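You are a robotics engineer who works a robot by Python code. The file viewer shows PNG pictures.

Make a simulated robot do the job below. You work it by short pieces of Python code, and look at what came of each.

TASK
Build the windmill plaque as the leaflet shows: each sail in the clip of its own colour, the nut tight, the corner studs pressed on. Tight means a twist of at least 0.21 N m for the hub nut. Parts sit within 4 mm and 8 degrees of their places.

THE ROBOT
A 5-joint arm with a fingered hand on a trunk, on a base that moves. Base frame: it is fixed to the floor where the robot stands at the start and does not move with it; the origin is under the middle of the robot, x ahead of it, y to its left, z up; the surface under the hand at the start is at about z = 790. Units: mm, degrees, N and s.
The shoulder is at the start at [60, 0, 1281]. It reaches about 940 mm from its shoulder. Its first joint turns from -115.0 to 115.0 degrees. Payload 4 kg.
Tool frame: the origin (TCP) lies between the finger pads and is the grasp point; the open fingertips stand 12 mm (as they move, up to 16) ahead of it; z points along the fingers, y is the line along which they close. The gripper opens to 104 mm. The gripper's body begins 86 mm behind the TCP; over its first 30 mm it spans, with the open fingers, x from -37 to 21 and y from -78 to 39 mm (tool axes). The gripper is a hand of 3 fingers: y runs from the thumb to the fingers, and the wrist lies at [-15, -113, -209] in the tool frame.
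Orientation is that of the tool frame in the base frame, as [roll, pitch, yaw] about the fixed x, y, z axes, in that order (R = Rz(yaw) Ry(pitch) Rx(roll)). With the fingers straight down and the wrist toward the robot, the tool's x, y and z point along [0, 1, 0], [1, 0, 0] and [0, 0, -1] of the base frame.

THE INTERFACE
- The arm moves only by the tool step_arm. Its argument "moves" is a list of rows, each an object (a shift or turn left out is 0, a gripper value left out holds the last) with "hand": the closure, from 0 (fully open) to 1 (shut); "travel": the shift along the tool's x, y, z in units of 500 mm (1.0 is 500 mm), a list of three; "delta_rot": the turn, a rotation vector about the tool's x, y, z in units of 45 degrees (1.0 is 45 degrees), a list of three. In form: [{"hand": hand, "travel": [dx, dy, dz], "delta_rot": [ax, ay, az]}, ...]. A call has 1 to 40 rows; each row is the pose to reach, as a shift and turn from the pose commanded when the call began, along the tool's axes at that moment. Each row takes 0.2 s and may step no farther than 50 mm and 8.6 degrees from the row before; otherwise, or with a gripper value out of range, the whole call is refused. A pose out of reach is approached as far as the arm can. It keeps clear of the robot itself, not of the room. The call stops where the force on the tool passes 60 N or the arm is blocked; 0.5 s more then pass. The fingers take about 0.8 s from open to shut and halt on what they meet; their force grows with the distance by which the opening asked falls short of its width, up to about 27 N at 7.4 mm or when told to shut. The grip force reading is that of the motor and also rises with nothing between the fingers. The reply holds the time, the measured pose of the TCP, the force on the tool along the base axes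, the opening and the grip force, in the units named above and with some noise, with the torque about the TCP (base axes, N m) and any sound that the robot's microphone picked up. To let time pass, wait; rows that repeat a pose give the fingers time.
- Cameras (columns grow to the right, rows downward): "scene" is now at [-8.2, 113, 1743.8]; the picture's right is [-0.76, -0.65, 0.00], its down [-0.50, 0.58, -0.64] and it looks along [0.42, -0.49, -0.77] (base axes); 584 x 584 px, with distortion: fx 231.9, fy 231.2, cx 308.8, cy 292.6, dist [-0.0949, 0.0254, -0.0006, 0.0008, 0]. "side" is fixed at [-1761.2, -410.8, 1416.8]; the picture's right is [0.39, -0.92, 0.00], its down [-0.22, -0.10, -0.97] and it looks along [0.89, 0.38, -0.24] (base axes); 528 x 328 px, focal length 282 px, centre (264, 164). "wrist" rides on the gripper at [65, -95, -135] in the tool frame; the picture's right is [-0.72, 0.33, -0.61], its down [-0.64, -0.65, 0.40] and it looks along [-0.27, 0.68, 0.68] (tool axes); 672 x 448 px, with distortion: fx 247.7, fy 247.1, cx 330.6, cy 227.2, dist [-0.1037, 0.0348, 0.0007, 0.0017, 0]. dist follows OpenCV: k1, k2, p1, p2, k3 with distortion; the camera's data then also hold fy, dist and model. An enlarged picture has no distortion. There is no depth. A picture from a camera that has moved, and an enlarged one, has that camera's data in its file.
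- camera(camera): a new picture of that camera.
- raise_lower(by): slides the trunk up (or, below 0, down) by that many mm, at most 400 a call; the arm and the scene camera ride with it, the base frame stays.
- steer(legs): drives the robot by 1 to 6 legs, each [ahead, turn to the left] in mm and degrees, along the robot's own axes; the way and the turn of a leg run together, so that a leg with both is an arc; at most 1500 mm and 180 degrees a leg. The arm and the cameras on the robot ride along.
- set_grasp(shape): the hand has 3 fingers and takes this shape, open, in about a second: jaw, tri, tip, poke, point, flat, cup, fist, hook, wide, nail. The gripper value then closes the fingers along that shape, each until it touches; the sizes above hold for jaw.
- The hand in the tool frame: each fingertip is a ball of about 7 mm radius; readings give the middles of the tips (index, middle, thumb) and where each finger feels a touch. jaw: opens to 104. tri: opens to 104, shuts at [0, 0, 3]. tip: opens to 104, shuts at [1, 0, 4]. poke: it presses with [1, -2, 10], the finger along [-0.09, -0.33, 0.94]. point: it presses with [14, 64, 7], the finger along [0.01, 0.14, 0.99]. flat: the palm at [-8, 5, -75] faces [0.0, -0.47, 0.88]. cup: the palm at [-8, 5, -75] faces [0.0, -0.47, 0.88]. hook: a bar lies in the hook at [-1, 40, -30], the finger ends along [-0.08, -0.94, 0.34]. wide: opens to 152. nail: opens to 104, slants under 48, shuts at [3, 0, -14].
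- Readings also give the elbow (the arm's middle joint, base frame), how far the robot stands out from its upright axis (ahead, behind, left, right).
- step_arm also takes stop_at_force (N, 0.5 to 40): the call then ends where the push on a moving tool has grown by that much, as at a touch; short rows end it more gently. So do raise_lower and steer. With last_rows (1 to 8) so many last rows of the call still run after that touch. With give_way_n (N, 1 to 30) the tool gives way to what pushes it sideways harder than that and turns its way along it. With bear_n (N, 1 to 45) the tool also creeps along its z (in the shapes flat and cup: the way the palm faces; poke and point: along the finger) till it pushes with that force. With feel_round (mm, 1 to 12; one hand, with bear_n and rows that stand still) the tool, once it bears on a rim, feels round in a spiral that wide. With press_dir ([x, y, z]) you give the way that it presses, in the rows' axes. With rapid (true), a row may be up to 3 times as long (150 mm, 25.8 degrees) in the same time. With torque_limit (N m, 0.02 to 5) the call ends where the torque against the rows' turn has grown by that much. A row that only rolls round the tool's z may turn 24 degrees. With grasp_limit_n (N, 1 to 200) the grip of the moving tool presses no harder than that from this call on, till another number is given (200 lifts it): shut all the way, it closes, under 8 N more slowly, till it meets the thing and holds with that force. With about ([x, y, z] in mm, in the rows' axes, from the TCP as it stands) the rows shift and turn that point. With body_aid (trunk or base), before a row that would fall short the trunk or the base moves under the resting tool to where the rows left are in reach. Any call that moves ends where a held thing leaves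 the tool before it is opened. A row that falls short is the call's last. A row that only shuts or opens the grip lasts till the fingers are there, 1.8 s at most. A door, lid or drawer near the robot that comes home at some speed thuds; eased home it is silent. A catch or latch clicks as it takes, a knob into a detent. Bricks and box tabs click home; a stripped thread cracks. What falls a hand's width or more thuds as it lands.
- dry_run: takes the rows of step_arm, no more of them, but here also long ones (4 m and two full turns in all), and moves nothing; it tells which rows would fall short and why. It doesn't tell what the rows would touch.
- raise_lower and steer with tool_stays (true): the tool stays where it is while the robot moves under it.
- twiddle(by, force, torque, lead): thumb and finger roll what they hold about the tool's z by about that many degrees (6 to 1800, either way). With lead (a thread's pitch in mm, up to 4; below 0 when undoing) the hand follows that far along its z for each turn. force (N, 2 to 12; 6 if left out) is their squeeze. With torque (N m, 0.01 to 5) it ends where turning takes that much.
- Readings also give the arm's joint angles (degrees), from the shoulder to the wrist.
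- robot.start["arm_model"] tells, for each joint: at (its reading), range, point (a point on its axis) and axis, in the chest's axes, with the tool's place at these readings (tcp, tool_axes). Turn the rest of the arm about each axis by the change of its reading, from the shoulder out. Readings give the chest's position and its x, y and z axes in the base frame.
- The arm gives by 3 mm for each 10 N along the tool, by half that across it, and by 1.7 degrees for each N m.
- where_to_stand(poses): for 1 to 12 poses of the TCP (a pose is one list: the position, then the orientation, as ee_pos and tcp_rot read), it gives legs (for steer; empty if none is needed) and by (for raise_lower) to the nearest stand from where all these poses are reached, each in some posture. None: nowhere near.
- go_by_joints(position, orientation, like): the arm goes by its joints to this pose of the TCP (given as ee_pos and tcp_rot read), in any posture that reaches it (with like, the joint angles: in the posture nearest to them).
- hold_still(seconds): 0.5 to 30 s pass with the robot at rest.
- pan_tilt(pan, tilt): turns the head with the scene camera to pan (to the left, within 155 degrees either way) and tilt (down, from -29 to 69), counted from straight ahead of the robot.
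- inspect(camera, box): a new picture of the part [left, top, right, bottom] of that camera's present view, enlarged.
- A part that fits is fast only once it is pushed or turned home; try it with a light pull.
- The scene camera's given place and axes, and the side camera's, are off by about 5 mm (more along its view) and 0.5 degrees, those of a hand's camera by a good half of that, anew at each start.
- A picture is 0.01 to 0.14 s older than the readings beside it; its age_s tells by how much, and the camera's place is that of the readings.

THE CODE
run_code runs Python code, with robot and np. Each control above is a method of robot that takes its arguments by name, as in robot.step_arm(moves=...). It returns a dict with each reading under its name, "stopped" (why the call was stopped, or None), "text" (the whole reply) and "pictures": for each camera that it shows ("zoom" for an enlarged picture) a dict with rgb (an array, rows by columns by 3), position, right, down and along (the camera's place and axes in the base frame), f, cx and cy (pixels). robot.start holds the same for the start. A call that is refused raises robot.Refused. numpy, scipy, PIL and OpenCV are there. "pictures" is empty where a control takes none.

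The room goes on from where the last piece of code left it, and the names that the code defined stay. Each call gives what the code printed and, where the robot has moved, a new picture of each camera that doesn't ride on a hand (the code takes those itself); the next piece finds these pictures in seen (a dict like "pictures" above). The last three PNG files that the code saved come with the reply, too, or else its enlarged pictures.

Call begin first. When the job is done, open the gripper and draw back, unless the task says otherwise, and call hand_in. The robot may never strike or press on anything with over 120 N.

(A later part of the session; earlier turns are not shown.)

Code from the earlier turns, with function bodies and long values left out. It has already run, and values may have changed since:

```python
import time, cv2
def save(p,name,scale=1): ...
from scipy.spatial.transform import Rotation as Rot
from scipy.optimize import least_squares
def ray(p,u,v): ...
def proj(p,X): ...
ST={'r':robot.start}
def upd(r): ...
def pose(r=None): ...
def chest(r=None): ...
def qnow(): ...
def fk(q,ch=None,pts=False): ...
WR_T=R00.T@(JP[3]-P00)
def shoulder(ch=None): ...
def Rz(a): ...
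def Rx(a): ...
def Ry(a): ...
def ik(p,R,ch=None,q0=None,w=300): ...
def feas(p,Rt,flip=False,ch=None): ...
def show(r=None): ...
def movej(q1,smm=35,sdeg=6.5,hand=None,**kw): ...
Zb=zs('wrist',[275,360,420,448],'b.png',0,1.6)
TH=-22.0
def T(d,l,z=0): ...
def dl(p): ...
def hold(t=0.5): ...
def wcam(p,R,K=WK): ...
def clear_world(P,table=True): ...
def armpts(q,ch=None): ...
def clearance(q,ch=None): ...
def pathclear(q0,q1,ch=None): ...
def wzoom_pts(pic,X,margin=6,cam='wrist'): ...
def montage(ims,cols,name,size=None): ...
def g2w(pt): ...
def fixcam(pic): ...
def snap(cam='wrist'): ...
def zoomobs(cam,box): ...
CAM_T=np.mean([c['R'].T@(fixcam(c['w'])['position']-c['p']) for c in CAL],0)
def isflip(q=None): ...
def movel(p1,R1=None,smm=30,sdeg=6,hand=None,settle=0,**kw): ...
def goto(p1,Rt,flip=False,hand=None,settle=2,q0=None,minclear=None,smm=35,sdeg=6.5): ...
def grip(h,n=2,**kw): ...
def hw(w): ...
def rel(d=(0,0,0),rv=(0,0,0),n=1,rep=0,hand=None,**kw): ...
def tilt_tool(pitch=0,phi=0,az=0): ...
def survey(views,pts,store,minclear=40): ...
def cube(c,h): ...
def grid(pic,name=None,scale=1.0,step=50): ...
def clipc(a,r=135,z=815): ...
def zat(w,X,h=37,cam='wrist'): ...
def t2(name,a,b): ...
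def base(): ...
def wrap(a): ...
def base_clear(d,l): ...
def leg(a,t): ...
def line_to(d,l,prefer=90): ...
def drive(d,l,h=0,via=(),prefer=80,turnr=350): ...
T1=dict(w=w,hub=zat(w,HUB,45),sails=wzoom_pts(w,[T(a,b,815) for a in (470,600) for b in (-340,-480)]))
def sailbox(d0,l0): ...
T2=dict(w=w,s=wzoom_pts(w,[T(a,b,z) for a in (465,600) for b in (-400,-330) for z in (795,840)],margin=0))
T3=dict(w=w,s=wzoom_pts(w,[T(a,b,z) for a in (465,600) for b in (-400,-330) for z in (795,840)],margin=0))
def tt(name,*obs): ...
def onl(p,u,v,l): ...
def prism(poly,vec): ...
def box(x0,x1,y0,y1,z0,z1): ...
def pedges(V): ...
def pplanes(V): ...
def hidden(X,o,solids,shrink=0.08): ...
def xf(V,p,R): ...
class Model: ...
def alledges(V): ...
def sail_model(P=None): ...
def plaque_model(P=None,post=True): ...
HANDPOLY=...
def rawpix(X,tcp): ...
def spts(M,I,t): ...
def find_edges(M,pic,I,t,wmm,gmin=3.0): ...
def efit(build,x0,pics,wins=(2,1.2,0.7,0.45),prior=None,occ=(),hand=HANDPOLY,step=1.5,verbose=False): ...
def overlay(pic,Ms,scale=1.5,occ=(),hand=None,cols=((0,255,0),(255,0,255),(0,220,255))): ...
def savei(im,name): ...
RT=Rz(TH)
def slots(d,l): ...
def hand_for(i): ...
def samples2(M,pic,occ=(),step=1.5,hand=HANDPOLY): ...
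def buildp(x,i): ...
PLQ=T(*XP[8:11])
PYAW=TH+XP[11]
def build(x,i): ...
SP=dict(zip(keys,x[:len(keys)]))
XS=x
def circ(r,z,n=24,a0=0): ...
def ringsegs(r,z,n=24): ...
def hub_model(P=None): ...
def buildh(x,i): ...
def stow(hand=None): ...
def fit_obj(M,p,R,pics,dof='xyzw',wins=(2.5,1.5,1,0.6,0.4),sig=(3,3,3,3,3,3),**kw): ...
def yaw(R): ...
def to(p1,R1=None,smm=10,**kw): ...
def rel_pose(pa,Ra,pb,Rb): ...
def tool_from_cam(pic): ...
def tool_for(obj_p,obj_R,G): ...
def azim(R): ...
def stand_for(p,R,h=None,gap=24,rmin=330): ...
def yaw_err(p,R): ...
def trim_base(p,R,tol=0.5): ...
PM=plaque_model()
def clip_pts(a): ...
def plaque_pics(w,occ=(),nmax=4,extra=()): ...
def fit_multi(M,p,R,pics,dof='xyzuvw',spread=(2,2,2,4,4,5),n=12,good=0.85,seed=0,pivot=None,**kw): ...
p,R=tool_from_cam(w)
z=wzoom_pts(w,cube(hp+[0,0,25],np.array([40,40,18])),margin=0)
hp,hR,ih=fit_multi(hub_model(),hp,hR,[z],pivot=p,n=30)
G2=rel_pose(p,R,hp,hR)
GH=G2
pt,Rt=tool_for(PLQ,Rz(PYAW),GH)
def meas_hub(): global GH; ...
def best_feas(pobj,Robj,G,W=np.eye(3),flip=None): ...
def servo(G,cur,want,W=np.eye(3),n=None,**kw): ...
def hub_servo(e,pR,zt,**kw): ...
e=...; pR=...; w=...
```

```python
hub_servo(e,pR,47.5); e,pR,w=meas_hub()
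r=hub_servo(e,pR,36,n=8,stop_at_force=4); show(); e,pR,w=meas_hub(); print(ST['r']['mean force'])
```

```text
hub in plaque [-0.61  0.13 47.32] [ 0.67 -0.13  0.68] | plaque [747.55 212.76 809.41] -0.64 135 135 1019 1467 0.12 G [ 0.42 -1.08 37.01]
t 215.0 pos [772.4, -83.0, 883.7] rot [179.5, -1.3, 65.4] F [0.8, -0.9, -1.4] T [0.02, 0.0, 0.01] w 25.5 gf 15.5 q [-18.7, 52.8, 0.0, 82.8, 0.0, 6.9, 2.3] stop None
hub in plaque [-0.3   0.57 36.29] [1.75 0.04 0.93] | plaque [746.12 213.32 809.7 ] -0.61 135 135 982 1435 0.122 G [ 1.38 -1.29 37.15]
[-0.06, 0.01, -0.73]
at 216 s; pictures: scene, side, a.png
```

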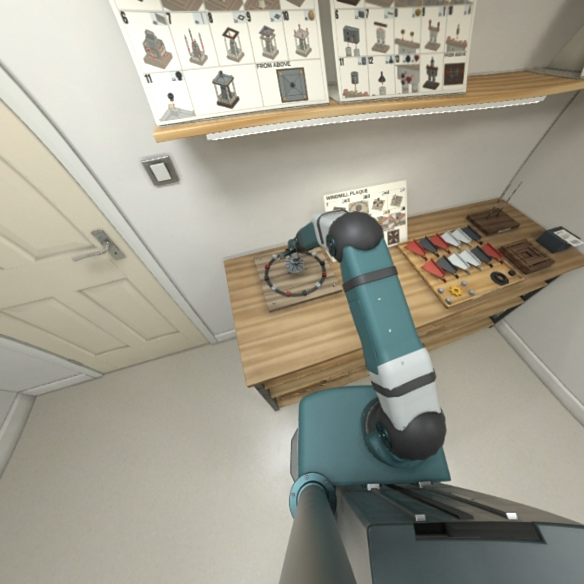

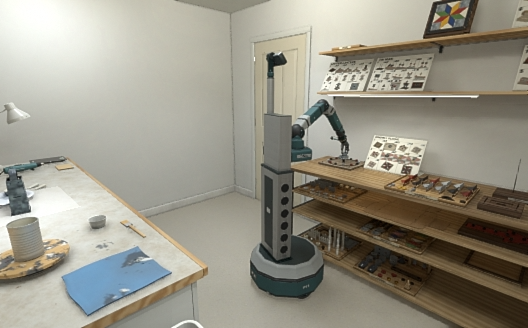

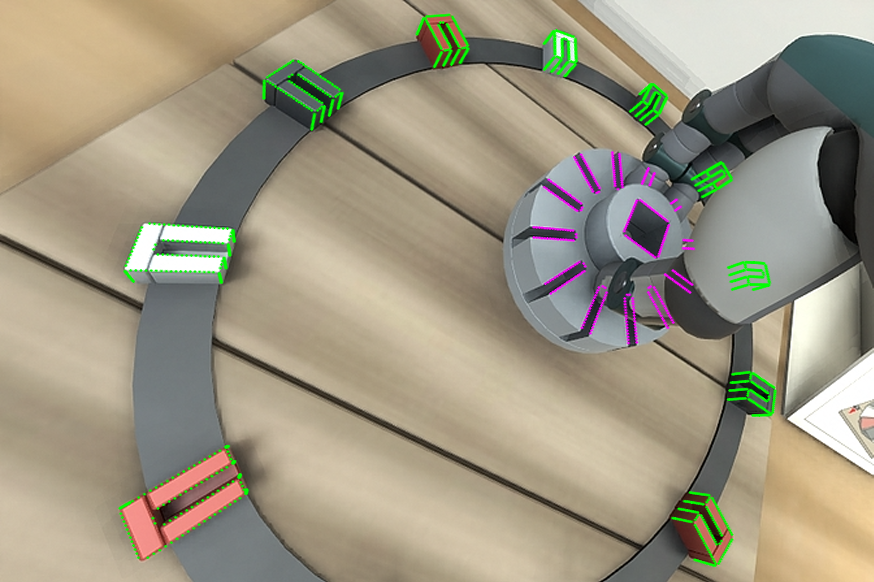

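```python
r=rel(pR@[0.2,-0.3,-20],n=8,stop_at_force=6); show(); e,pR,w=meas_hub()
r=rel(pR@[-e[0][0],-e[0][1],-e[0][2]-3],n=14,stop_at_force=6); print(r['text']); e,pR,w=meas_hub(); print(ST['r']['mean force'])
```

```text
t 217.6 pos [772.4, -82.9, 863.6] rot [179.5, -1.3, 65.2] F [-0.5, 0.0, -0.9] T [0.03, 0.0, 0.02] w 25.0 gf 15.0 q [-18.7, 55.2, 0.0, 82.1, 0.0, 5.2, 2.3] stop None
hub in plaque [-0.34  0.5  16.04] [0.98 0.25 0.05] | plaque [747.04 213.29 810.77] -0.66 134 134 977 1363 0.12 G [ 1.16 -1.31 37.11]
time_s: 221.8
ee_pos: [773.0, -83.1, 847.4]
tcp_rot: [179.4, -1.6, 65.0]
contact_force: [-0.9, 0.8, 0.8]
ft_torque: [-0.03, -0.02, 0.02]
width: 25.0
gripper_force: 14.5
shape: tri
fingertips: [[9.3, 19.4, 4.4], [-8.4, 17.3, 4.2], [1.0, -21.3, 2.5]]
touch: [[6.1, 16.8, 4.7], [-7.7, 14.8, 6.6], [1.8, -17.7, 3.1]]
joint angles: [-18.8, 57.2, 0.0, 81.4, 0.0, 3.9, 2.6]
elbow: [417.2, 48.7, 1294.1]
joints allow a turn about the tool's z of: [0.0, 0.0]
trunk travel left (down, up): [-656.0, 334.0]
robot x, y, heading: [89.9, 212.0, -41.8]
stands out: [762.0, 286.0, 326.0, 326.0]
chest position: [90.6, 207.1, 1142.5]
chest axes: [[0.7474, -0.6644, 0.0002], [0.6644, 0.7474, -0.0001], [-0.0001, 0.0002, 1.0]]
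head pan, tilt: [0.0, 55.0]
stopped in row 14: the force on the tool changed by as much as was asked; the commanded pose now lies on the row's line, as far along as the tool got
hub in plaque [-0.19  0.31 -0.18] [ 0.05  0.03 -0.13] | plaque [748.01 212.68 810.44] -0.67 135 136 938 1306 0.115 G [ 0.59 -1.45 37.07]
[-1.3, 0.83, 0.77]
at 222 s; pictures: scene, side, a.png
```

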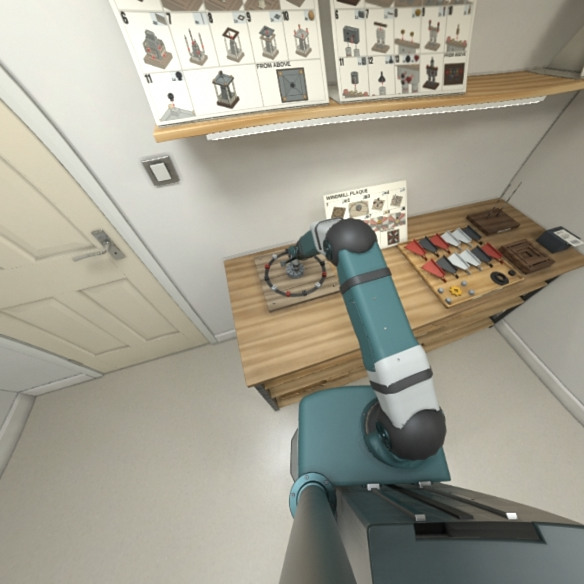

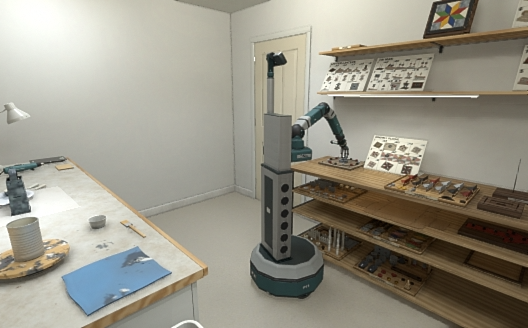

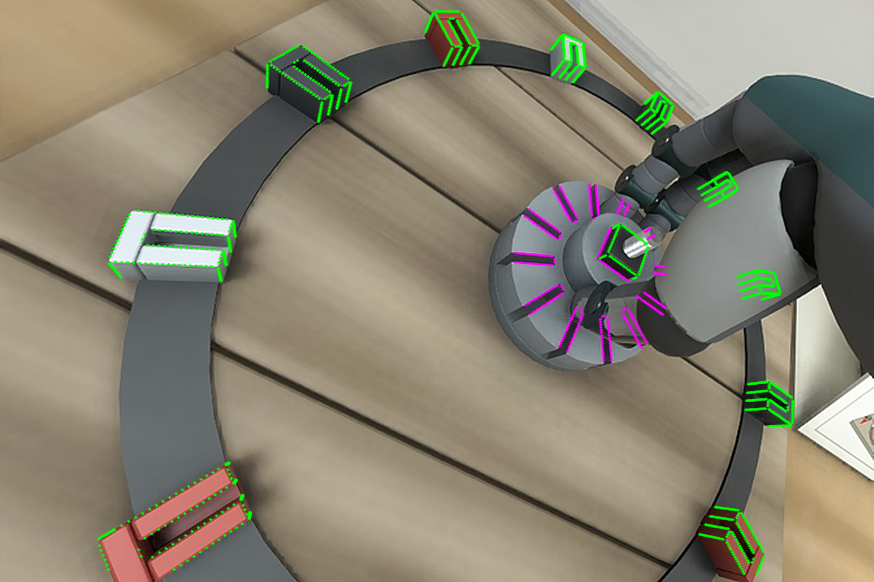

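```python
grip(hw(52),n=3); rel((0,0,50),n=4); show()
goto(PLQ+T(-10,-50,90),tilt_tool(-5,0,-30),settle=0,minclear=30); hold(); w=snap()
z=wzoom_pts(w,cube(PLQ+[0,0,25],np.array([40,40,18])),margin=0)
hp,hR,ih=fit_multi(hub_model(),PLQ,Rz(PYAW),[z],dof='xyzw',spread=(1,1,1,1,1,2),wins=(1.5,0.8,0.4))
occ=hub_model().at(hp,hR).solids; pics=plaque_pics(w,occ)
pp,pR,ip=fit_obj(PM,PLQ,Rz(PYAW),pics+[z],dof='xyzuvw',sig=(2,2,2,.1,.1,.2),wins=(2,1.2,0.7,0.5),occ=occ)
e=rel_pose(pp,pR,hp,hR); print(e[0],Rot.from_matrix(e[1]).as_rotvec(degrees=True),dl(pp),ih,ip)
savei(overlay(z,[PM.at(pp,pR),hub_model().at(hp,hR)],1.3),'a.png')
```

```text
t 225.2 pos [774.7, -84.4, 896.7] rot [179.4, -1.6, 65.0] F [0.3, -0.2, 0.6] T [-0.01, -0.01, 0.03] w 52.4 gf 0.0 q [-18.8, 51.5, 0.0, 82.9, 0.0, 8.1, 2.7] stop None
[-0.19  0.02  0.39] [-0.04 -0.01 -0.11] [746.53 212.69 810.01] {'n': 291, 'N': 296, 'inl': 282, 'med': 0.011, 'sd': array([0.53, 0.38, 1.46, 0.06])} {'n': 1532, 'N': 1660, 'inl': 1072, 'med': 0.14, 'sd': array([0.04, 0.04, 0.1 , 0.07, 0.06, 0.02])}
at 227 s; pictures: scene, side, a.png
```

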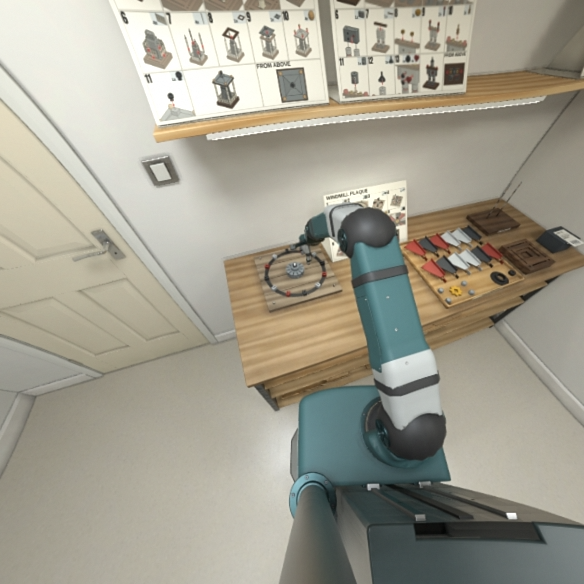

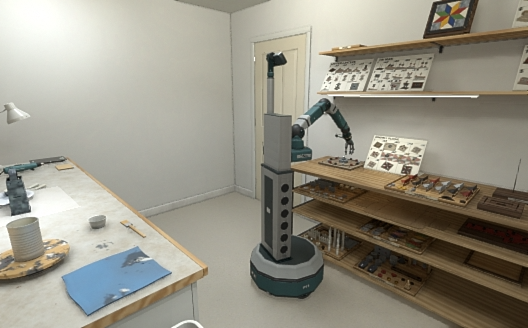

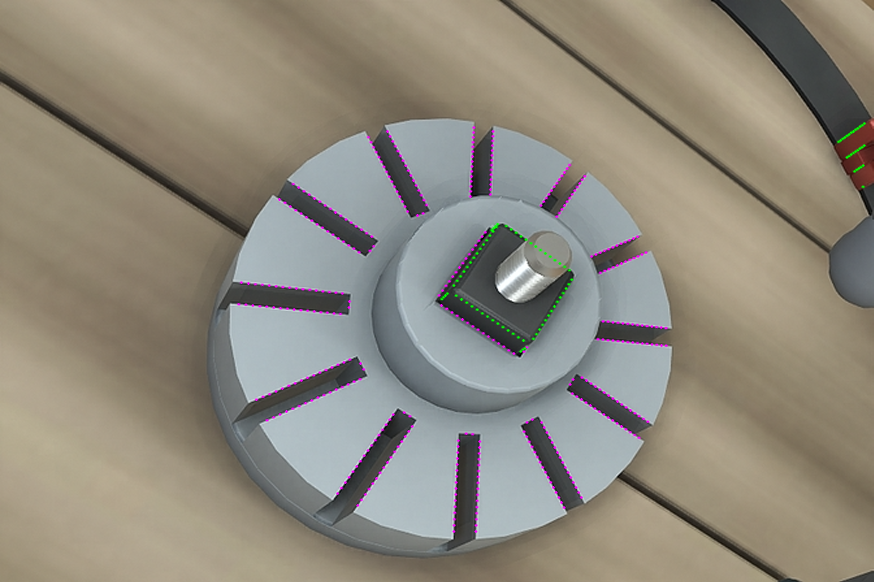

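```python
SM=sail_model()
def grasp(side,phi,x=72.,z=34.5,roll=0.):
    "pose of the sail in the tool frame; side L: thumb on the blade side; phi>0: fingers lean toward the sail's tip"
    Rs=np.array([[1,0,0],[0,-1,0],[0,0,-1.]]).T if side=='L' else np.array([[-1,0,0],[0,1,0],[0,0,-1.]]).T
    Rs=Rx(roll)@Ry(-phi)@Rs
    tcp=np.array([x,0,z])-Rs@np.array([0.3,-0.3,3.5])
    return -Rs.T@tcp,Rs.T
R_IN=22.3; Z_IN=8.8
def seat(a,pp=None,pR=None):
    pp=PLQ if pp is None else pp; pR=Rz(PYAW) if pR is None else pR
    R=pR@Rz(a); return pp+R@[R_IN,0,Z_IN],R
def chest_at(d,l,h,z=1143.): return T(d,l,z),Rz(TH+h)
def ik0(p,R,ch):
    s=shoulder(ch); w=p+R@WR_T-s; j1=-wrap(np.degrees(np.arctan2(w[1],w[0]))-yaw(ch[1])); best=None
    for roll in (0,60,-60):
        o=ik(p,R,ch,np.array([j1,50,90,0,roll]))
        if best is None or o[1]+o[2]<best[1]+best[2]: best=o
        if best[1]+best[2]<0.5: break
    return best
def check(p,R,label=''):
    st=stand_for(p,R)
    if st is None: print(label,'no stand, az',round(azim(R)-TH)); return
    ch=chest_at(*st[:3]); q,ep,er=ik0(p,R,ch); P,rad=armpts(q,ch)
    print(label,'az',round(azim(R)-TH),'stand',np.round(st),'q',q.round(),'res',round(ep+er,1),'clear',round((clear_world(P,False)-rad).min()),'camz',round((p+R@CAM_T)[2]))
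    return st
def slot_pose(row,col): return T((463.8 if row=='F' else 606.5)-0.9*(col-1),-402.3-71.8*(col-1)-(0 if row=='F' else 1.8),795.7),Rz(TH-0.75)@Rx(-2.6)
for row,col,phis in (('F',5,(28,32,36)),('B',6,(38,42,46))):
    for phi in phis: check(*tool_for(*slot_pose(row,col),grasp('L',phi)),f'pick {row}{col} {phi}')
for side in 'LR':
    for a in range(0,360,30):
        for phi in (-40,-20,0,20,32,42):
            p,R=tool_for(*seat(a),grasp(side,phi)); az=wrap(azim(R)-TH)
            if -85<az<45:
                st=stand_for(p,R)
                if st and st[3]<672: print(side,a,phi,round(az),round(st[3]),end=' | ')
        print()
```

```text
pick F5 28 az -60 stand [  6.  77. -20. 718.] q [40. 99. 12.  5. 41.] res 20.4 clear 268 camz 978
pick F5 32 az -57 stand [  6. -15. -20. 634.] q [37. 75. 55.  1. 44.] res 0.0 clear 273 camz 977
pick F5 36 az -54 stand [  4. -83. -20. 572.] q [ 34.  66.  76. -14.  48.] res 0.0 clear 273 camz 975
pick B6 38 az -53 stand [  5.  -1. -20. 778.] q [ 33. 101.  12.  -8.  46.] res 96.5 clear 229 camz 974
pick B6 42 az -50 stand [  5. -64. -20. 722.] q [ 30. 102.  12.  -6.  55.] res 45.3 clear 249 camz 971
pick B6 46 az -48 stand [   4. -115.  -20.  678.] q [ 28. 100.  12.   7.  58.] res 3.3 clear 247 camz 968
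L 0 20 -66 484 | L 0 32 -56 524 | L 0 42 -49 570 | 
L 30 0 -61 468 | L 30 20 -36 658 | L 30 32 -26 646 | L 30 42 -19 606 | 
L 60 -40 -71 626 | L 60 -20 -55 436 | L 60 0 -31 648 | L 60 20 -6 588 | L 60 32 4 568 | L 60 42 11 564 | 
L 90 -40 -41 484 | L 90 -20 -25 594 | L 90 0 -1 566 | L 90 20 24 626 | 
L 120 -40 -11 480 | L 120 -20 5 508 | L 120 0 29 630 | 
L 150 -40 19 464 | L 150 -20 35 608 | 











R 150 -40 -80 330 | 
R 180 -40 -50 502 | R 180 -20 -66 470 | 
R 210 -40 -20 442 | R 210 -20 -36 570 | R 210 0 -61 574 | 
R 240 -40 10 468 | R 240 -20 -6 494 | R 240 0 -31 612 | R 240 20 -55 626 | R 240 32 -66 530 | R 240 42 -72 478 | 
R 270 -20 24 626 | R 270 0 -1 566 | R 270 20 -25 626 | R 270 32 -36 666 | R 270 42 -42 652 | 
R 300 20 5 602 | R 300 32 -6 582 | R 300 42 -12 576 | 
R 330 42 18 626 |
at 227 s; pictures: none, as the robot has not moved
```

```python
G=grasp('L',34); sp,sR=slot_pose('F',5); pt,Rt=tool_for(sp,sR,G); st=stand_for(pt,Rt,h=-5); print(st)
stow(); upd(robot.set_grasp(shape='tip')); grip(hw(20)); drive(*st[:3]); trim_base(pt,Rt,tol=1.0)
def goto2(p,R,**kw):
    R=feas(p,R); q,ep,er=ik0(p,R,chest()); return goto(p,R,q0=q,settle=0,**kw)
goto2(pt+[0,0,80],Rt,minclear=20); to(pt+[0,0,35],Rt); hold(); show(); w=snap(); save(w,'a.png',1.3)
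SBOX=np.array([[0,0,0],[0,0,16],[25,0,40],[127,0,40],[127,0,15],[113,0,0],[115,59,10],[25,19,22]],float)
z=wzoom_pts(w,xf(SBOX,sp,sR),margin=6)
def tray_slot(p,R): return [xf(box(21,101,s*1.8,s*7,0,12.5),p,R) for s in(-1,1)]
sp2,sR2,info=fit_multi(SM,sp,sR,[z],spread=(1.5,1.5,1,1,.3,.7),sig=(3,3,1.5,2,.4,1),occ=tray_slot(sp,sR),good=0.7); print(dl(sp2),Rot.from_matrix(sR.T@sR2).as_rotvec(degrees=True),info)
savei(overlay(z,SM.at(sp2,sR2),1.6,tray_slot(sp,sR)),'b.png')
```

```text
(np.float64(4.457618862855625), np.float64(-70.33228450985186), -5, np.float64(596.0))
base [  6.4 -76.   -5.8] [-25.5, -76.0, -27.8] [-22.5, -72.9, 1142.0] t 247.5
yaw err -0.17
t 254.4 pos [230.2, -834.6, 867.8] rot [176.8, -33.9, -20.8] F [0.0, -0.2, 0.6] T [0.06, -0.02, 0.0] w 17.6 gf 0.1 q [49.6, 62.9, 0.0, 74.5, 0.0, -8.1, 46.1] stop None
[ 460.25 -689.99  794.81] [-0.16  1.17 -0.44] {'n': 297, 'N': 305, 'inl': 270, 'med': 0.05, 'sd': array([0.09, 0.34, 0.67, 0.44, 0.39, 0.19])}
at 254 s; pictures: scene, side, a.png, b.png
```

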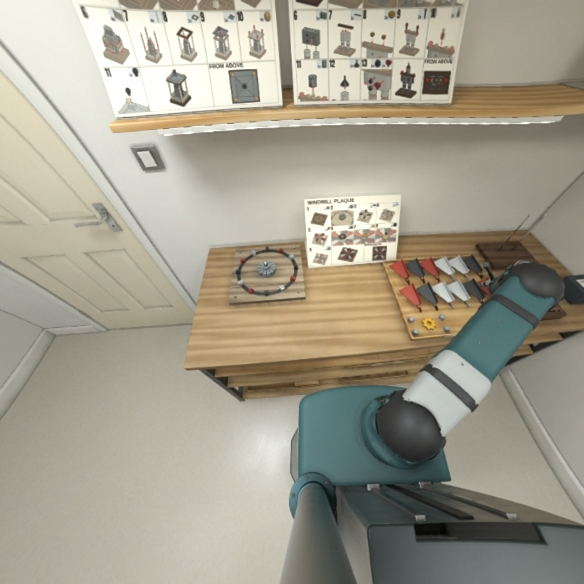

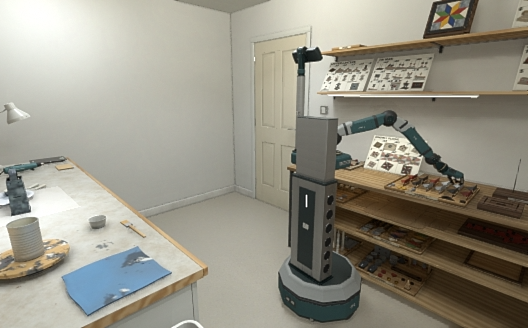

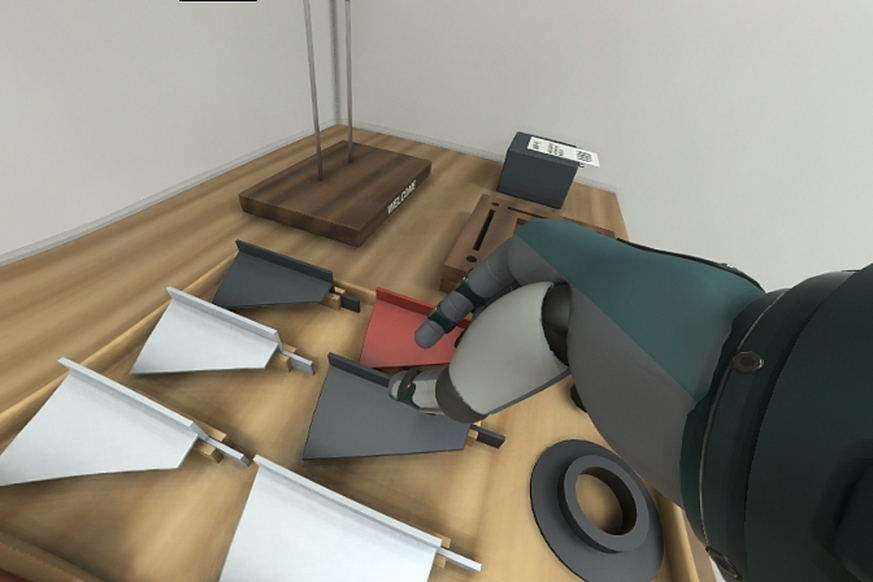

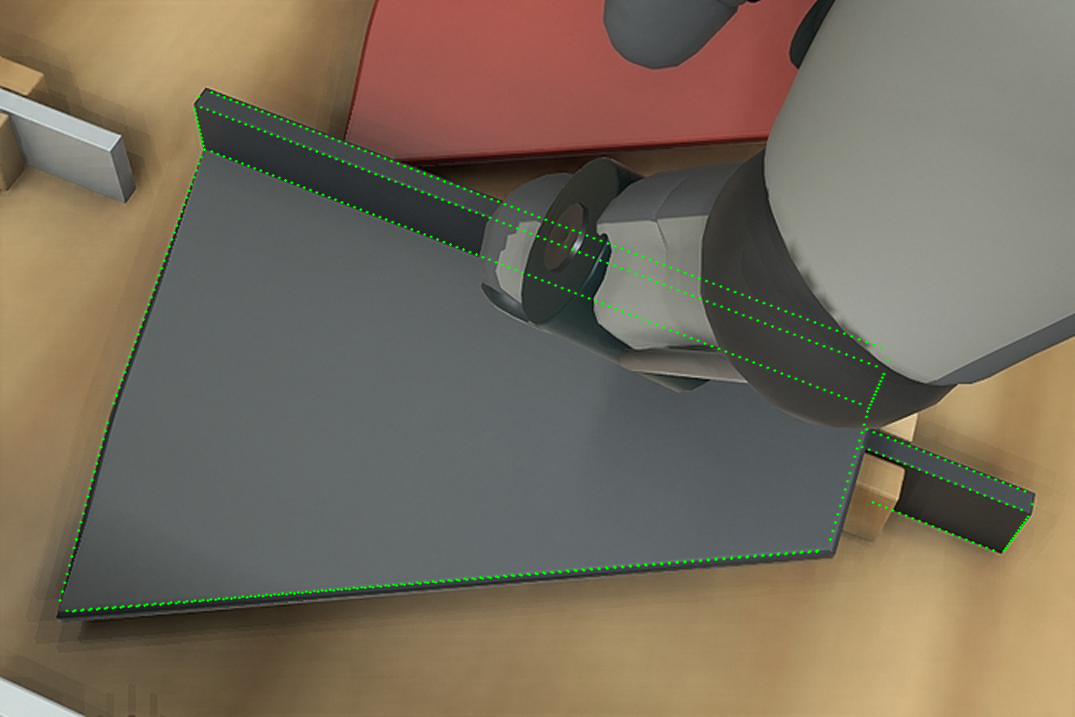

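```python
def sail_model(P=None):
    P=P or SP; g=type('g',(),P); t=g.t/2
    tab=box(0,g.tb,-t,t,0,g.h); fin=box(g.a,g.L,-t,t,g.h,g.H)
    bz=lambda y:g.zb-g.sl*(y-t)
    top=np.array([[g.a,t,bz(t)],[g.xr,t,bz(t)],[g.xm,g.ym,bz(g.ym)],[g.xo,g.yo,bz(g.yo)],[g.xi,g.yi,bz(g.yi)]])
    bl=prism(top,[0,0,-g.tk]); segs=[]
    for y in (-t,t):
        o=[(0,0),(0,g.h),(g.a,g.h),(g.a,g.H),(g.L,g.H),(g.L,g.h),(g.tb,g.h),(g.tb,0)]
        segs+=[((o[i][0],y,o[i][1]),(o[(i+1)%8][0],y,o[(i+1)%8][1])) for i in range(8)]
    segs+=[((x,-t,z),(x,t,z)) for x,z in o]
    segs+=[(top[i],top[(i+1)%5]) for i in range(5)]+[(bl[5+i],bl[5+(i+1)%5]) for i in (1,2,3,4)]
    return Model([tab,fin,bl],segs)
SP.update(xr=126.,xi=25.2,tk=2.5); keys=[k for k in SP if k!='tk']; nk=len(keys)
Zb2=fixcam(Zb); SPICS=[T1['s'],T2['s'],T3['s'],Zb2,z]; ZF5=z
def build(x,i):
    P={**SP,**dict(zip(keys,x[:nk]))}; y=x[nk:]; M=sail_model(P); off=y[12:27].reshape(5,3)[i]
    f=lambda p,r:M.at(T(*p)+off,RT@Rot.from_rotvec([r[0],0,r[1]],degrees=True).as_matrix())
    return f([y[8],y[9],795.7],y[10:12]) if i==4 else f([y[0],y[1],795.7],y[2:4])+f([y[4],y[5],795.7],y[6:8])
x0=np.r_[[SP[k] for k in keys],463.8,-402.4,-2.6,-.72,462.7,-474.1,-2.6,-.78,460.2,-690,-2.6,-.75,XS[-12:],0,0,0]
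occ=tray_slot(*slot_pose('F',1))+tray_slot(*slot_pose('F',2))+tray_slot(sp,sR)
x,info=efit(build,x0,SPICS,wins=(1.5,1,0.8,0.6,0.45,0.35),prior=lambda x:np.r_[(x-x0)[:-15]*0.02,x[-15:]*0.3],occ=occ)
print({k:round(float(v),2) for k,v in zip(keys,x)},x[nk:],info['n'],info['inl'],info['med'])
savei(overlay(z,build(x,4),1.6,occ),'a.png');savei(overlay(Zb2,build(x,3),1.6,occ),'b.png'); XS2=x
```

```text
{'L': 125.9, 'a': 24.72, 'tb': 112.47, 'h': 15.53, 'H': 38.88, 't': 2.68, 'zb': 27.36, 'sl': 0.28, 'yo': 57.84, 'xo': 113.59, 'yi': 18.94, 'xm': 119.67, 'ym': 36.36, 'xr': 125.92, 'xi': 24.7} [ 463.89 -402.24   -2.86   -0.76  462.91 -474.08   -2.77   -0.81  460.83 -690.7    -2.15   -0.55    0.44    0.01    0.41    1.29   -0.24   -0.12
   -0.14   -0.01   -0.38   -0.29    0.71   -0.02    0.     -0.     -2.36] 2257 2037 0.06
at 254 s; pictures: a.png, b.png
```

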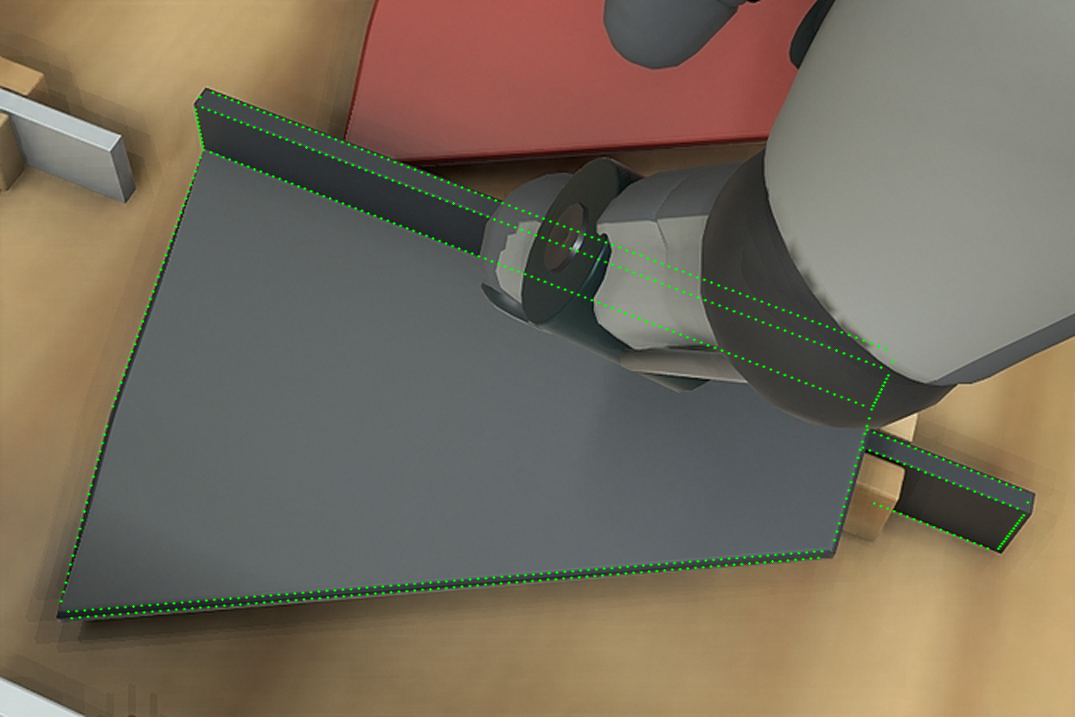

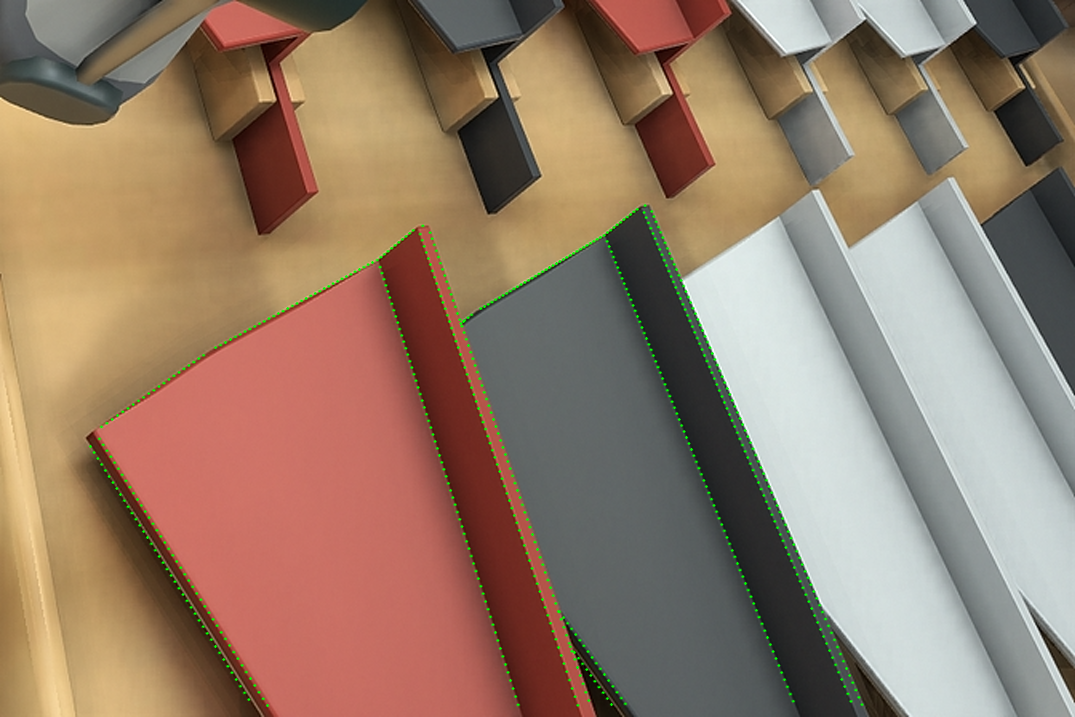

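```python
def look_pose(X,dist,px,pitch,roll,ch=None):
    "joint angles that put point X at raw pixel px and distance dist, for a roll-axis pitch and a roll angle"
    def f(q):
        qq=np.array([q[0],q[1],q[2],pitch+90-q[1]-q[2],roll]); p,R=fk(qq,ch); c=wcam(p,R)
        o,d=ray(c,*px); return o+d*dist-X
    s=shoulder(ch); j1=-wrap(np.degrees(np.arctan2(X[1]-s[1],X[0]-s[0]))-yaw((ch or chest())[1]))
    o=least_squares(f,[np.clip(j1,-100,100),50,90],bounds=([-112,-18,5],[112,150,145])); q=o.x
    q=np.array([q[0],q[1],q[2],pitch+90-q[1]-q[2],roll])
    return q if o.cost<1 and abs(q[3])<112 else None
X=sp+sR@[65,15,20]; C=[]
rng=np.random.default_rng(2)
for k in range(250):
    q=look_pose(X,rng.uniform(190,280),(rng.uniform(130,230),rng.uniform(130,330)),rng.uniform(0,85),rng.uniform(-50,90))
    if q is None: continue
    P,rad=armpts(q); p,R=fk(q); Pd=dl(P)
    if (P[:,2]-rad).min()>865 and clearance(q)>60 and (Pd[:,1]-rad).min()>-880:
        c=wcam(p,R); u=proj(c,xf(SBOX,sp,sR))
        if u.min()>5 and u[:,1].max()<443: C.append((q,c['position']))
print(len(C)); sel=[max(C,key=lambda c:np.linalg.norm(c[1]-w['position']))]
while len(sel)<8: sel.append(max(C,key=lambda c:min(np.linalg.norm(c[1]-s[1]) for s in sel)))
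sel.sort(key=lambda c:c[0][3])
def zmin_path(q0,q1): return min((armpts(q0+(q1-q0)*s)[0][:,2]-armpts(q0+(q1-q0)*s)[1]).min() for s in np.linspace(0,1,10))
rel((0,0,50),n=2); qq=qnow()
for s in sel: print(s[0].round(),(sR.T@(s[1]-X)).round(),round(zmin_path(qq,s[0]))); qq=s[0]
```

```text
56
[ 44.  51. 108. -59. -44.] [-109.  219.  123.] 872
[ 53.  58.  91. -46. -44.] [-134.  117.  103.] 879
[ 56.  49. 105. -42. -28.] [-170.  162.  142.] 875
[ 47.  60.  76. -22. -22.] [-39. 126. 154.] 873
[ 53.  48.  90. -18. -23.] [-116.  125.  210.] 876
[52. 59. 68. 13.  1.] [-53.  90. 220.] 885
[ 55.  67.  54.  18. -28.] [-100.   42.  189.] 882
[54. 71. 36. 50.  7.] [-44.  27. 257.] 882
at 255 s; pictures: scene, side
```

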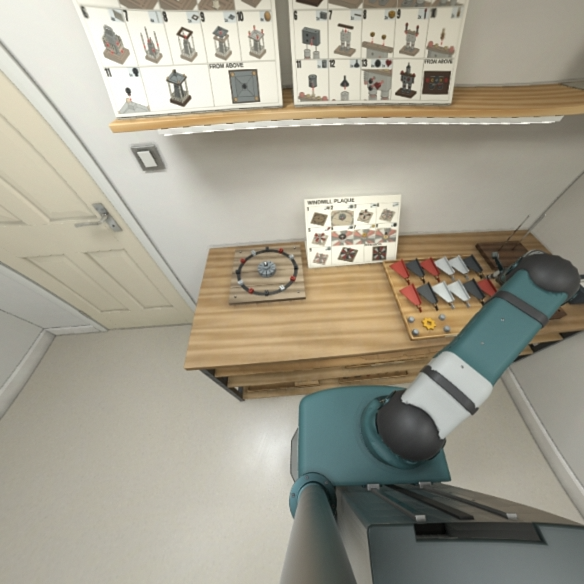

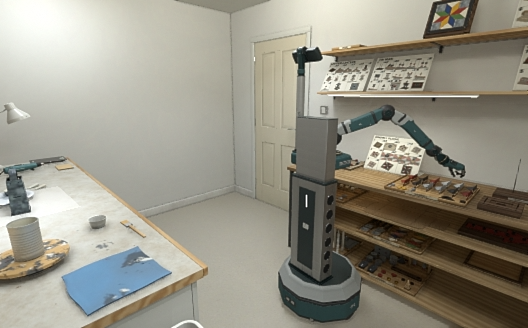

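```python
def plan_views(X,pts,n,dists=(190,280),zmin=865,seed=2,N=250,lmin=-880):
    rng=np.random.default_rng(seed); C=[]
    for k in range(N):
        q=look_pose(X,rng.uniform(*dists),(rng.uniform(130,230),rng.uniform(130,330)),rng.uniform(0,110),rng.uniform(-70,110))
        if q is None: continue
        P,rad=armpts(q); p,R=fk(q)
        if (P[:,2]-rad).min()>zmin and clearance(q)>50 and (dl(P)[:,1]-rad).min()>lmin:
            c=wcam(p,R); u=proj(c,pts)
            if u.min()>5 and u[:,1].max()<443: C.append((q,c['position']))
    sel=[max(C,key=lambda c:np.linalg.norm(c[1]-np.mean([a[1] for a in C],0)))]
    while len(sel)<n: sel.append(max(C,key=lambda c:min(np.linalg.norm(c[1]-s[1]) for s in sel)))
    return sorted(sel,key=lambda c:c[0][3])
def safe_movej(q,zmin=862):
    if zmin_path(qnow(),q)<zmin or pathclear(qnow(),q)<30:
        up=lambda q:q+np.array([0,-14,0,0,0])
        a,b=up(qnow()),up(q); assert zmin_path(a,b)>zmin and pathclear(a,b)>30
        movej(a); movej(b)
    return movej(q)
BA=[]
for s in sel:
    safe_movej(s[0]); hold(); w=snap(); BA.append((2,wzoom_pts(w,xf(SBOX,sp,sR),margin=3)))
p1,R1=slot_pose('F',1); X1=p1+R1@[65,15,20]
for s in plan_views(X1,xf(SBOX,p1,R1),7):
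    safe_movej(s[0]); hold(); w=snap(); BA.append((0,wzoom_pts(w,xf(SBOX,p1,R1),margin=3))); print((R1.T@(s[1]-X1)).round())
montage([b[1]['rgb'] for b in BA],4,'a.png',(336,224))
```

```text
[-183.  173.  108.]
[-186.   75.  160.]
[-136.  139.  190.]
[-110.   57.  244.]
[ -3.  76. 245.]
[ 50. -41. 270.]
[-51. -76. 239.]
at 297 s; pictures: scene, side, a.png
```

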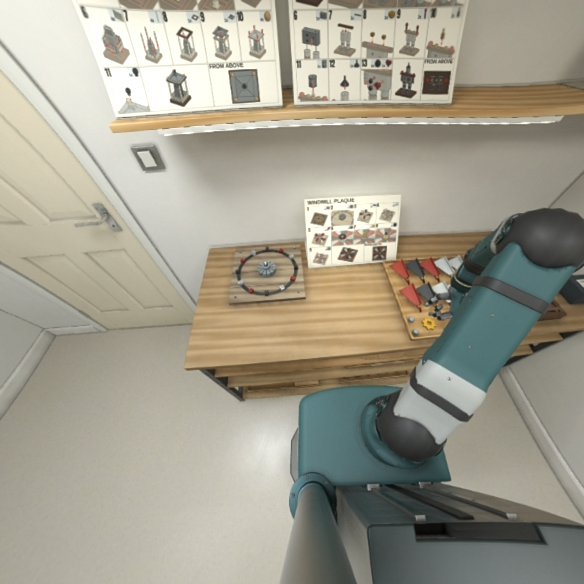

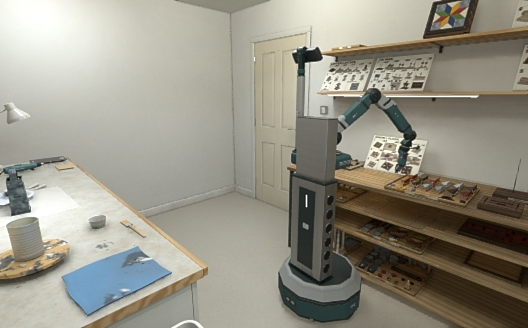

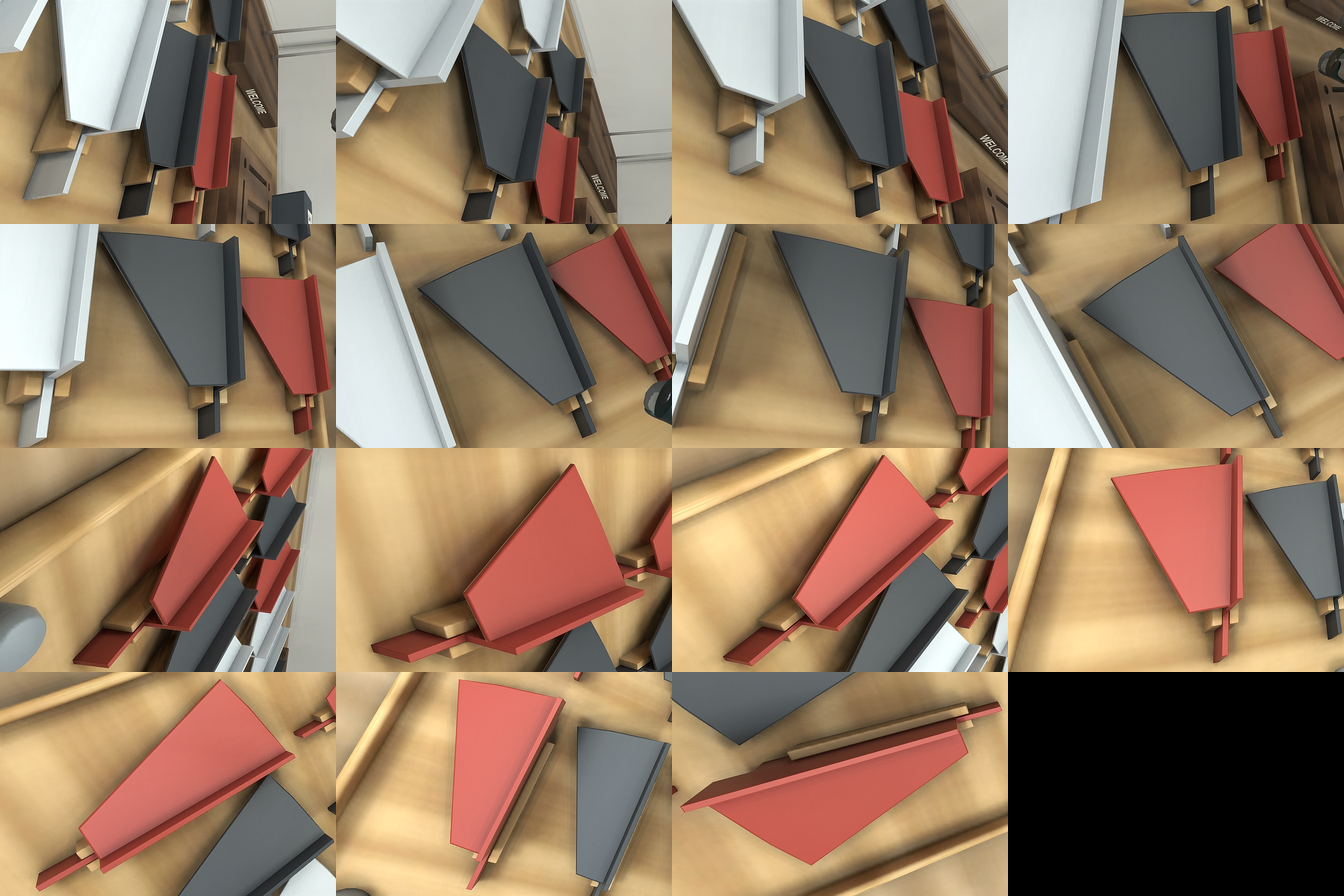

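```python
def inset(P,c):
    n=len(P); out=[]
    for i in range(n):
        a,b,d=P[i-1,:2],P[i,:2],P[(i+1)%n,:2]
        n1=np.array([-(b-a)[1],(b-a)[0]])/np.linalg.norm(b-a); n2=np.array([-(d-b)[1],(d-b)[0]])/np.linalg.norm(d-b)
        out.append(b+np.linalg.solve([n1,n2],[c[i-1],c[i]]))
    return np.array(out)
def sail_model(P=None):
    P=P or SP; g=type('g',(),P); t=g.t/2
    tab=box(0,g.tb,-t,t,0,g.h); fin=box(g.a,g.L,-t,t,g.h,g.H)
    bz=lambda Q:np.c_[Q,g.zb-g.sl*(Q[:,1]-t)]
    Q=np.array([[g.xi,t],[g.xr,t],[g.xm,g.ym],[g.xo,g.yo],[g.xi,g.yi]])
    top=bz(inset(Q,[0,g.c,g.c,g.c,g.c])); bot=bz(Q)-[0,0,g.tk]; segs=[]
    for y in (-t,t):
        o=[(0,0),(0,g.h),(g.a,g.h),(g.a,g.H),(g.L,g.H),(g.L,g.h),(g.tb,g.h),(g.tb,0)]
        segs+=[((o[i][0],y,o[i][1]),(o[(i+1)%8][0],y,o[(i+1)%8][1])) for i in range(8)]
    segs+=[((x,-t,z),(x,t,z)) for x,z in o]
    segs+=[(top[i],top[(i+1)%5]) for i in range(5)]+[(bot[i],bot[(i+1)%5]) for i in (1,2,3,4)]
    return Model([tab,fin,np.vstack([top,bot])],segs)
SP.update(dict(zip(keys,XS2[:nk]))); SP.update(c=0.4,tk=1.5,yo=58.3,xo=114,yi=19.3,xi=24.6); keys=list(SP); nk=len(keys)
ALL=BA+[(2,ZF5),(0,T2['s']),(0,T3['s']),(0,Zb2)]; nv=len(ALL)
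p4,R4=slot_pose('F',4); occ=tray_slot(*slot_pose('F',1))+tray_slot(sp,sR)+SM.at(p4,R4).solids+SM.at(*slot_pose('F',2)).solids
def build(x,i):
    P=dict(zip(keys,x[:nk])); y=x[nk:]; k=6*(ALL[i][0]//2)
    return sail_model(P).at(T(*y[k:k+3])+y[12+3*i:15+3*i],RT@Rot.from_rotvec(y[k+3:k+6],degrees=True).as_matrix())
x0=np.r_[[SP[k] for k in keys],463.9,-402.3,795.7,-2.8,0,-.75,460.6,-690.3,795.5,-2.5,0,-.7,np.zeros(3*nv)]
# per-view shifts first
for i in range(nv):
    b=lambda e,j:build(np.r_[x0[:nk+12+3*i],e,x0[nk+15+3*i:]],i)
    e,inf=efit(b,np.zeros(3),[ALL[i][1]],wins=(2,1.2,.7),prior=lambda e:e*.2,occ=occ); x0[nk+12+3*i:nk+15+3*i]=e
t0=time.time()
Wp=np.r_[np.full(nk+12,0.01),np.full(3*nv,0.2)]; xr=np.r_[x0[:nk+12],np.zeros(3*nv)]
x,info=efit(build,x0,[a[1] for a in ALL],wins=(0.8,0.5,0.4,0.35),prior=lambda x:np.repeat((x-xr)*Wp/3,9),occ=occ,step=2.5)
print({k:round(float(v),2) for k,v in zip(keys,x)},x[nk:nk+12],x[nk+12:].reshape(-1,3).std(0),info['n'],info['inl'],info['med'],time.time()-t0)
montage([overlay(ALL[i][1],build(x,i),1,occ) for i in (9,13,15,14)],2,'a.png'); XS3=x
```

```text
{'L': 125.54, 'a': 24.61, 'tb': 112.28, 'h': 15.45, 'H': 38.71, 't': 3.01, 'zb': 27.24, 'sl': 0.3, 'yo': 58.0, 'xo': 113.82, 'yi': 19.0, 'xm': 119.76, 'ym': 35.74, 'tk': 1.93, 'xr': 125.72, 'xi': 24.53, 'c': 0.22} [ 464.35 -402.01  795.87   -2.52    0.02   -0.7   460.97 -690.21  795.25   -2.41   -0.08   -0.67] [0.47 0.71 0.66] 4686 4347 0.053 55.10208606719971
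at 297 s; pictures: a.png
```

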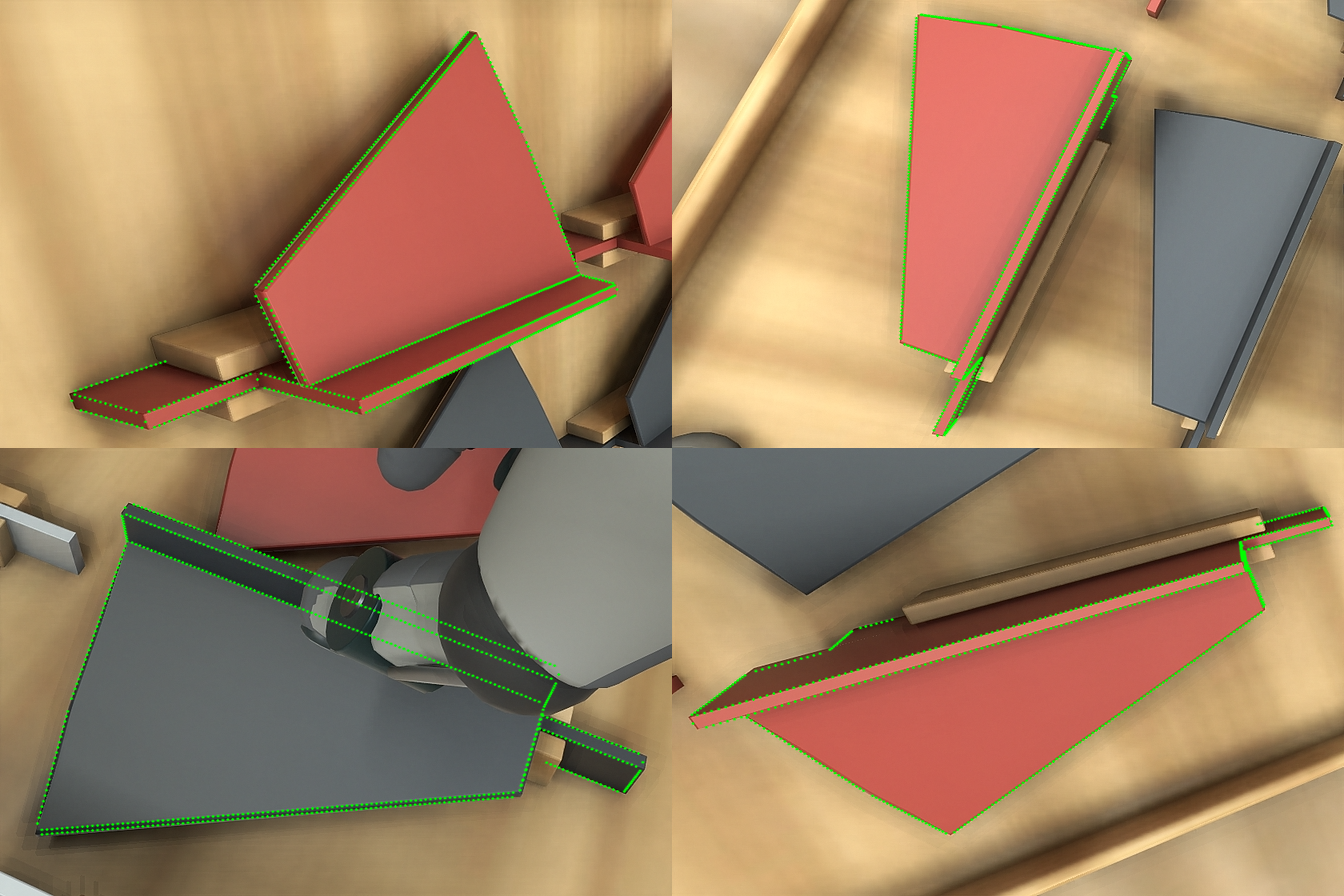

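```python
SP=dict(zip(keys,XS3[:nk])); SM=sail_model()
sp,sR=T(460.97,-690.2,795.5),RT@Rot.from_rotvec([-2.45,0,-0.68],degrees=True).as_matrix()
G=grasp('L',34,z=34); pt,Rt=tool_for(sp,sR,G)
p,R=pose(); movel([p[0],p[1],max(p[2],930)])
goto2(pt+[0,0,80],Rt,minclear=20); to(pt+[0,0,20],Rt)
def meas_sail(sp,sR,occ=(),sig=(3,3,1.5,1,.2,.5),spread=(1.5,1.5,1,.5,.1,.3),wait=True,n=10,good=0.75,pivot=None):
    if wait: hold()
    w=snap(); z=wzoom_pts(w,xf(SBOX,sp,sR),margin=6)
    o=fit_multi(SM,sp,sR,[z],spread=spread,sig=sig,occ=occ,good=good,n=n,pivot=pivot); return o+(z,)
s1,r1,info,z=meas_sail(sp,sR,tray_slot(sp,sR)); print(info['inl'],info['N'])
Gc=rel_pose(*tool_from_cam(z),s1,r1); print('tip in sail frame',Gc[1].T@(np.array([0.3,-0.3,3.5])-Gc[0]))
tp,tR=tool_for(s1,r1,G); r=rel(tp-tool_from_cam(z)[0],n=6,stop_at_force=4); show()
s1,r1,info,z=meas_sail(sp,sR,tray_slot(sp,sR)); print(info['inl'],info['N'])
Gc=rel_pose(*tool_from_cam(z),s1,r1); print('tips in sail frame',[(Gc[1].T@(np.array(f)-Gc[0])).round(1) for f in ST['r']['fingertips']])
savei(overlay(z,SM.at(s1,r1),1.4,tray_slot(sp,sR),HANDPOLY),'a.png')
```

```text
264 302
tip in sail frame [70.08 -3.3  52.61]
t 304.4 pos [235.1, -838.1, 832.6] rot [177.4, -34.1, -21.2] F [-0.1, -0.5, 0.8] T [0.01, -0.01, 0.02] w 17.6 gf 0.0 q [49.3, 68.3, 0.0, 70.3, 0.0, -9.0, 46.8] stop None
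238 277
tips in sail frame [array([ 73.1, -17.5,  33.3]), array([35.8,  2.2, 69.3]), array([70.4, 17.6, 33.7])]
at 305 s; pictures: scene, side, a.png
```

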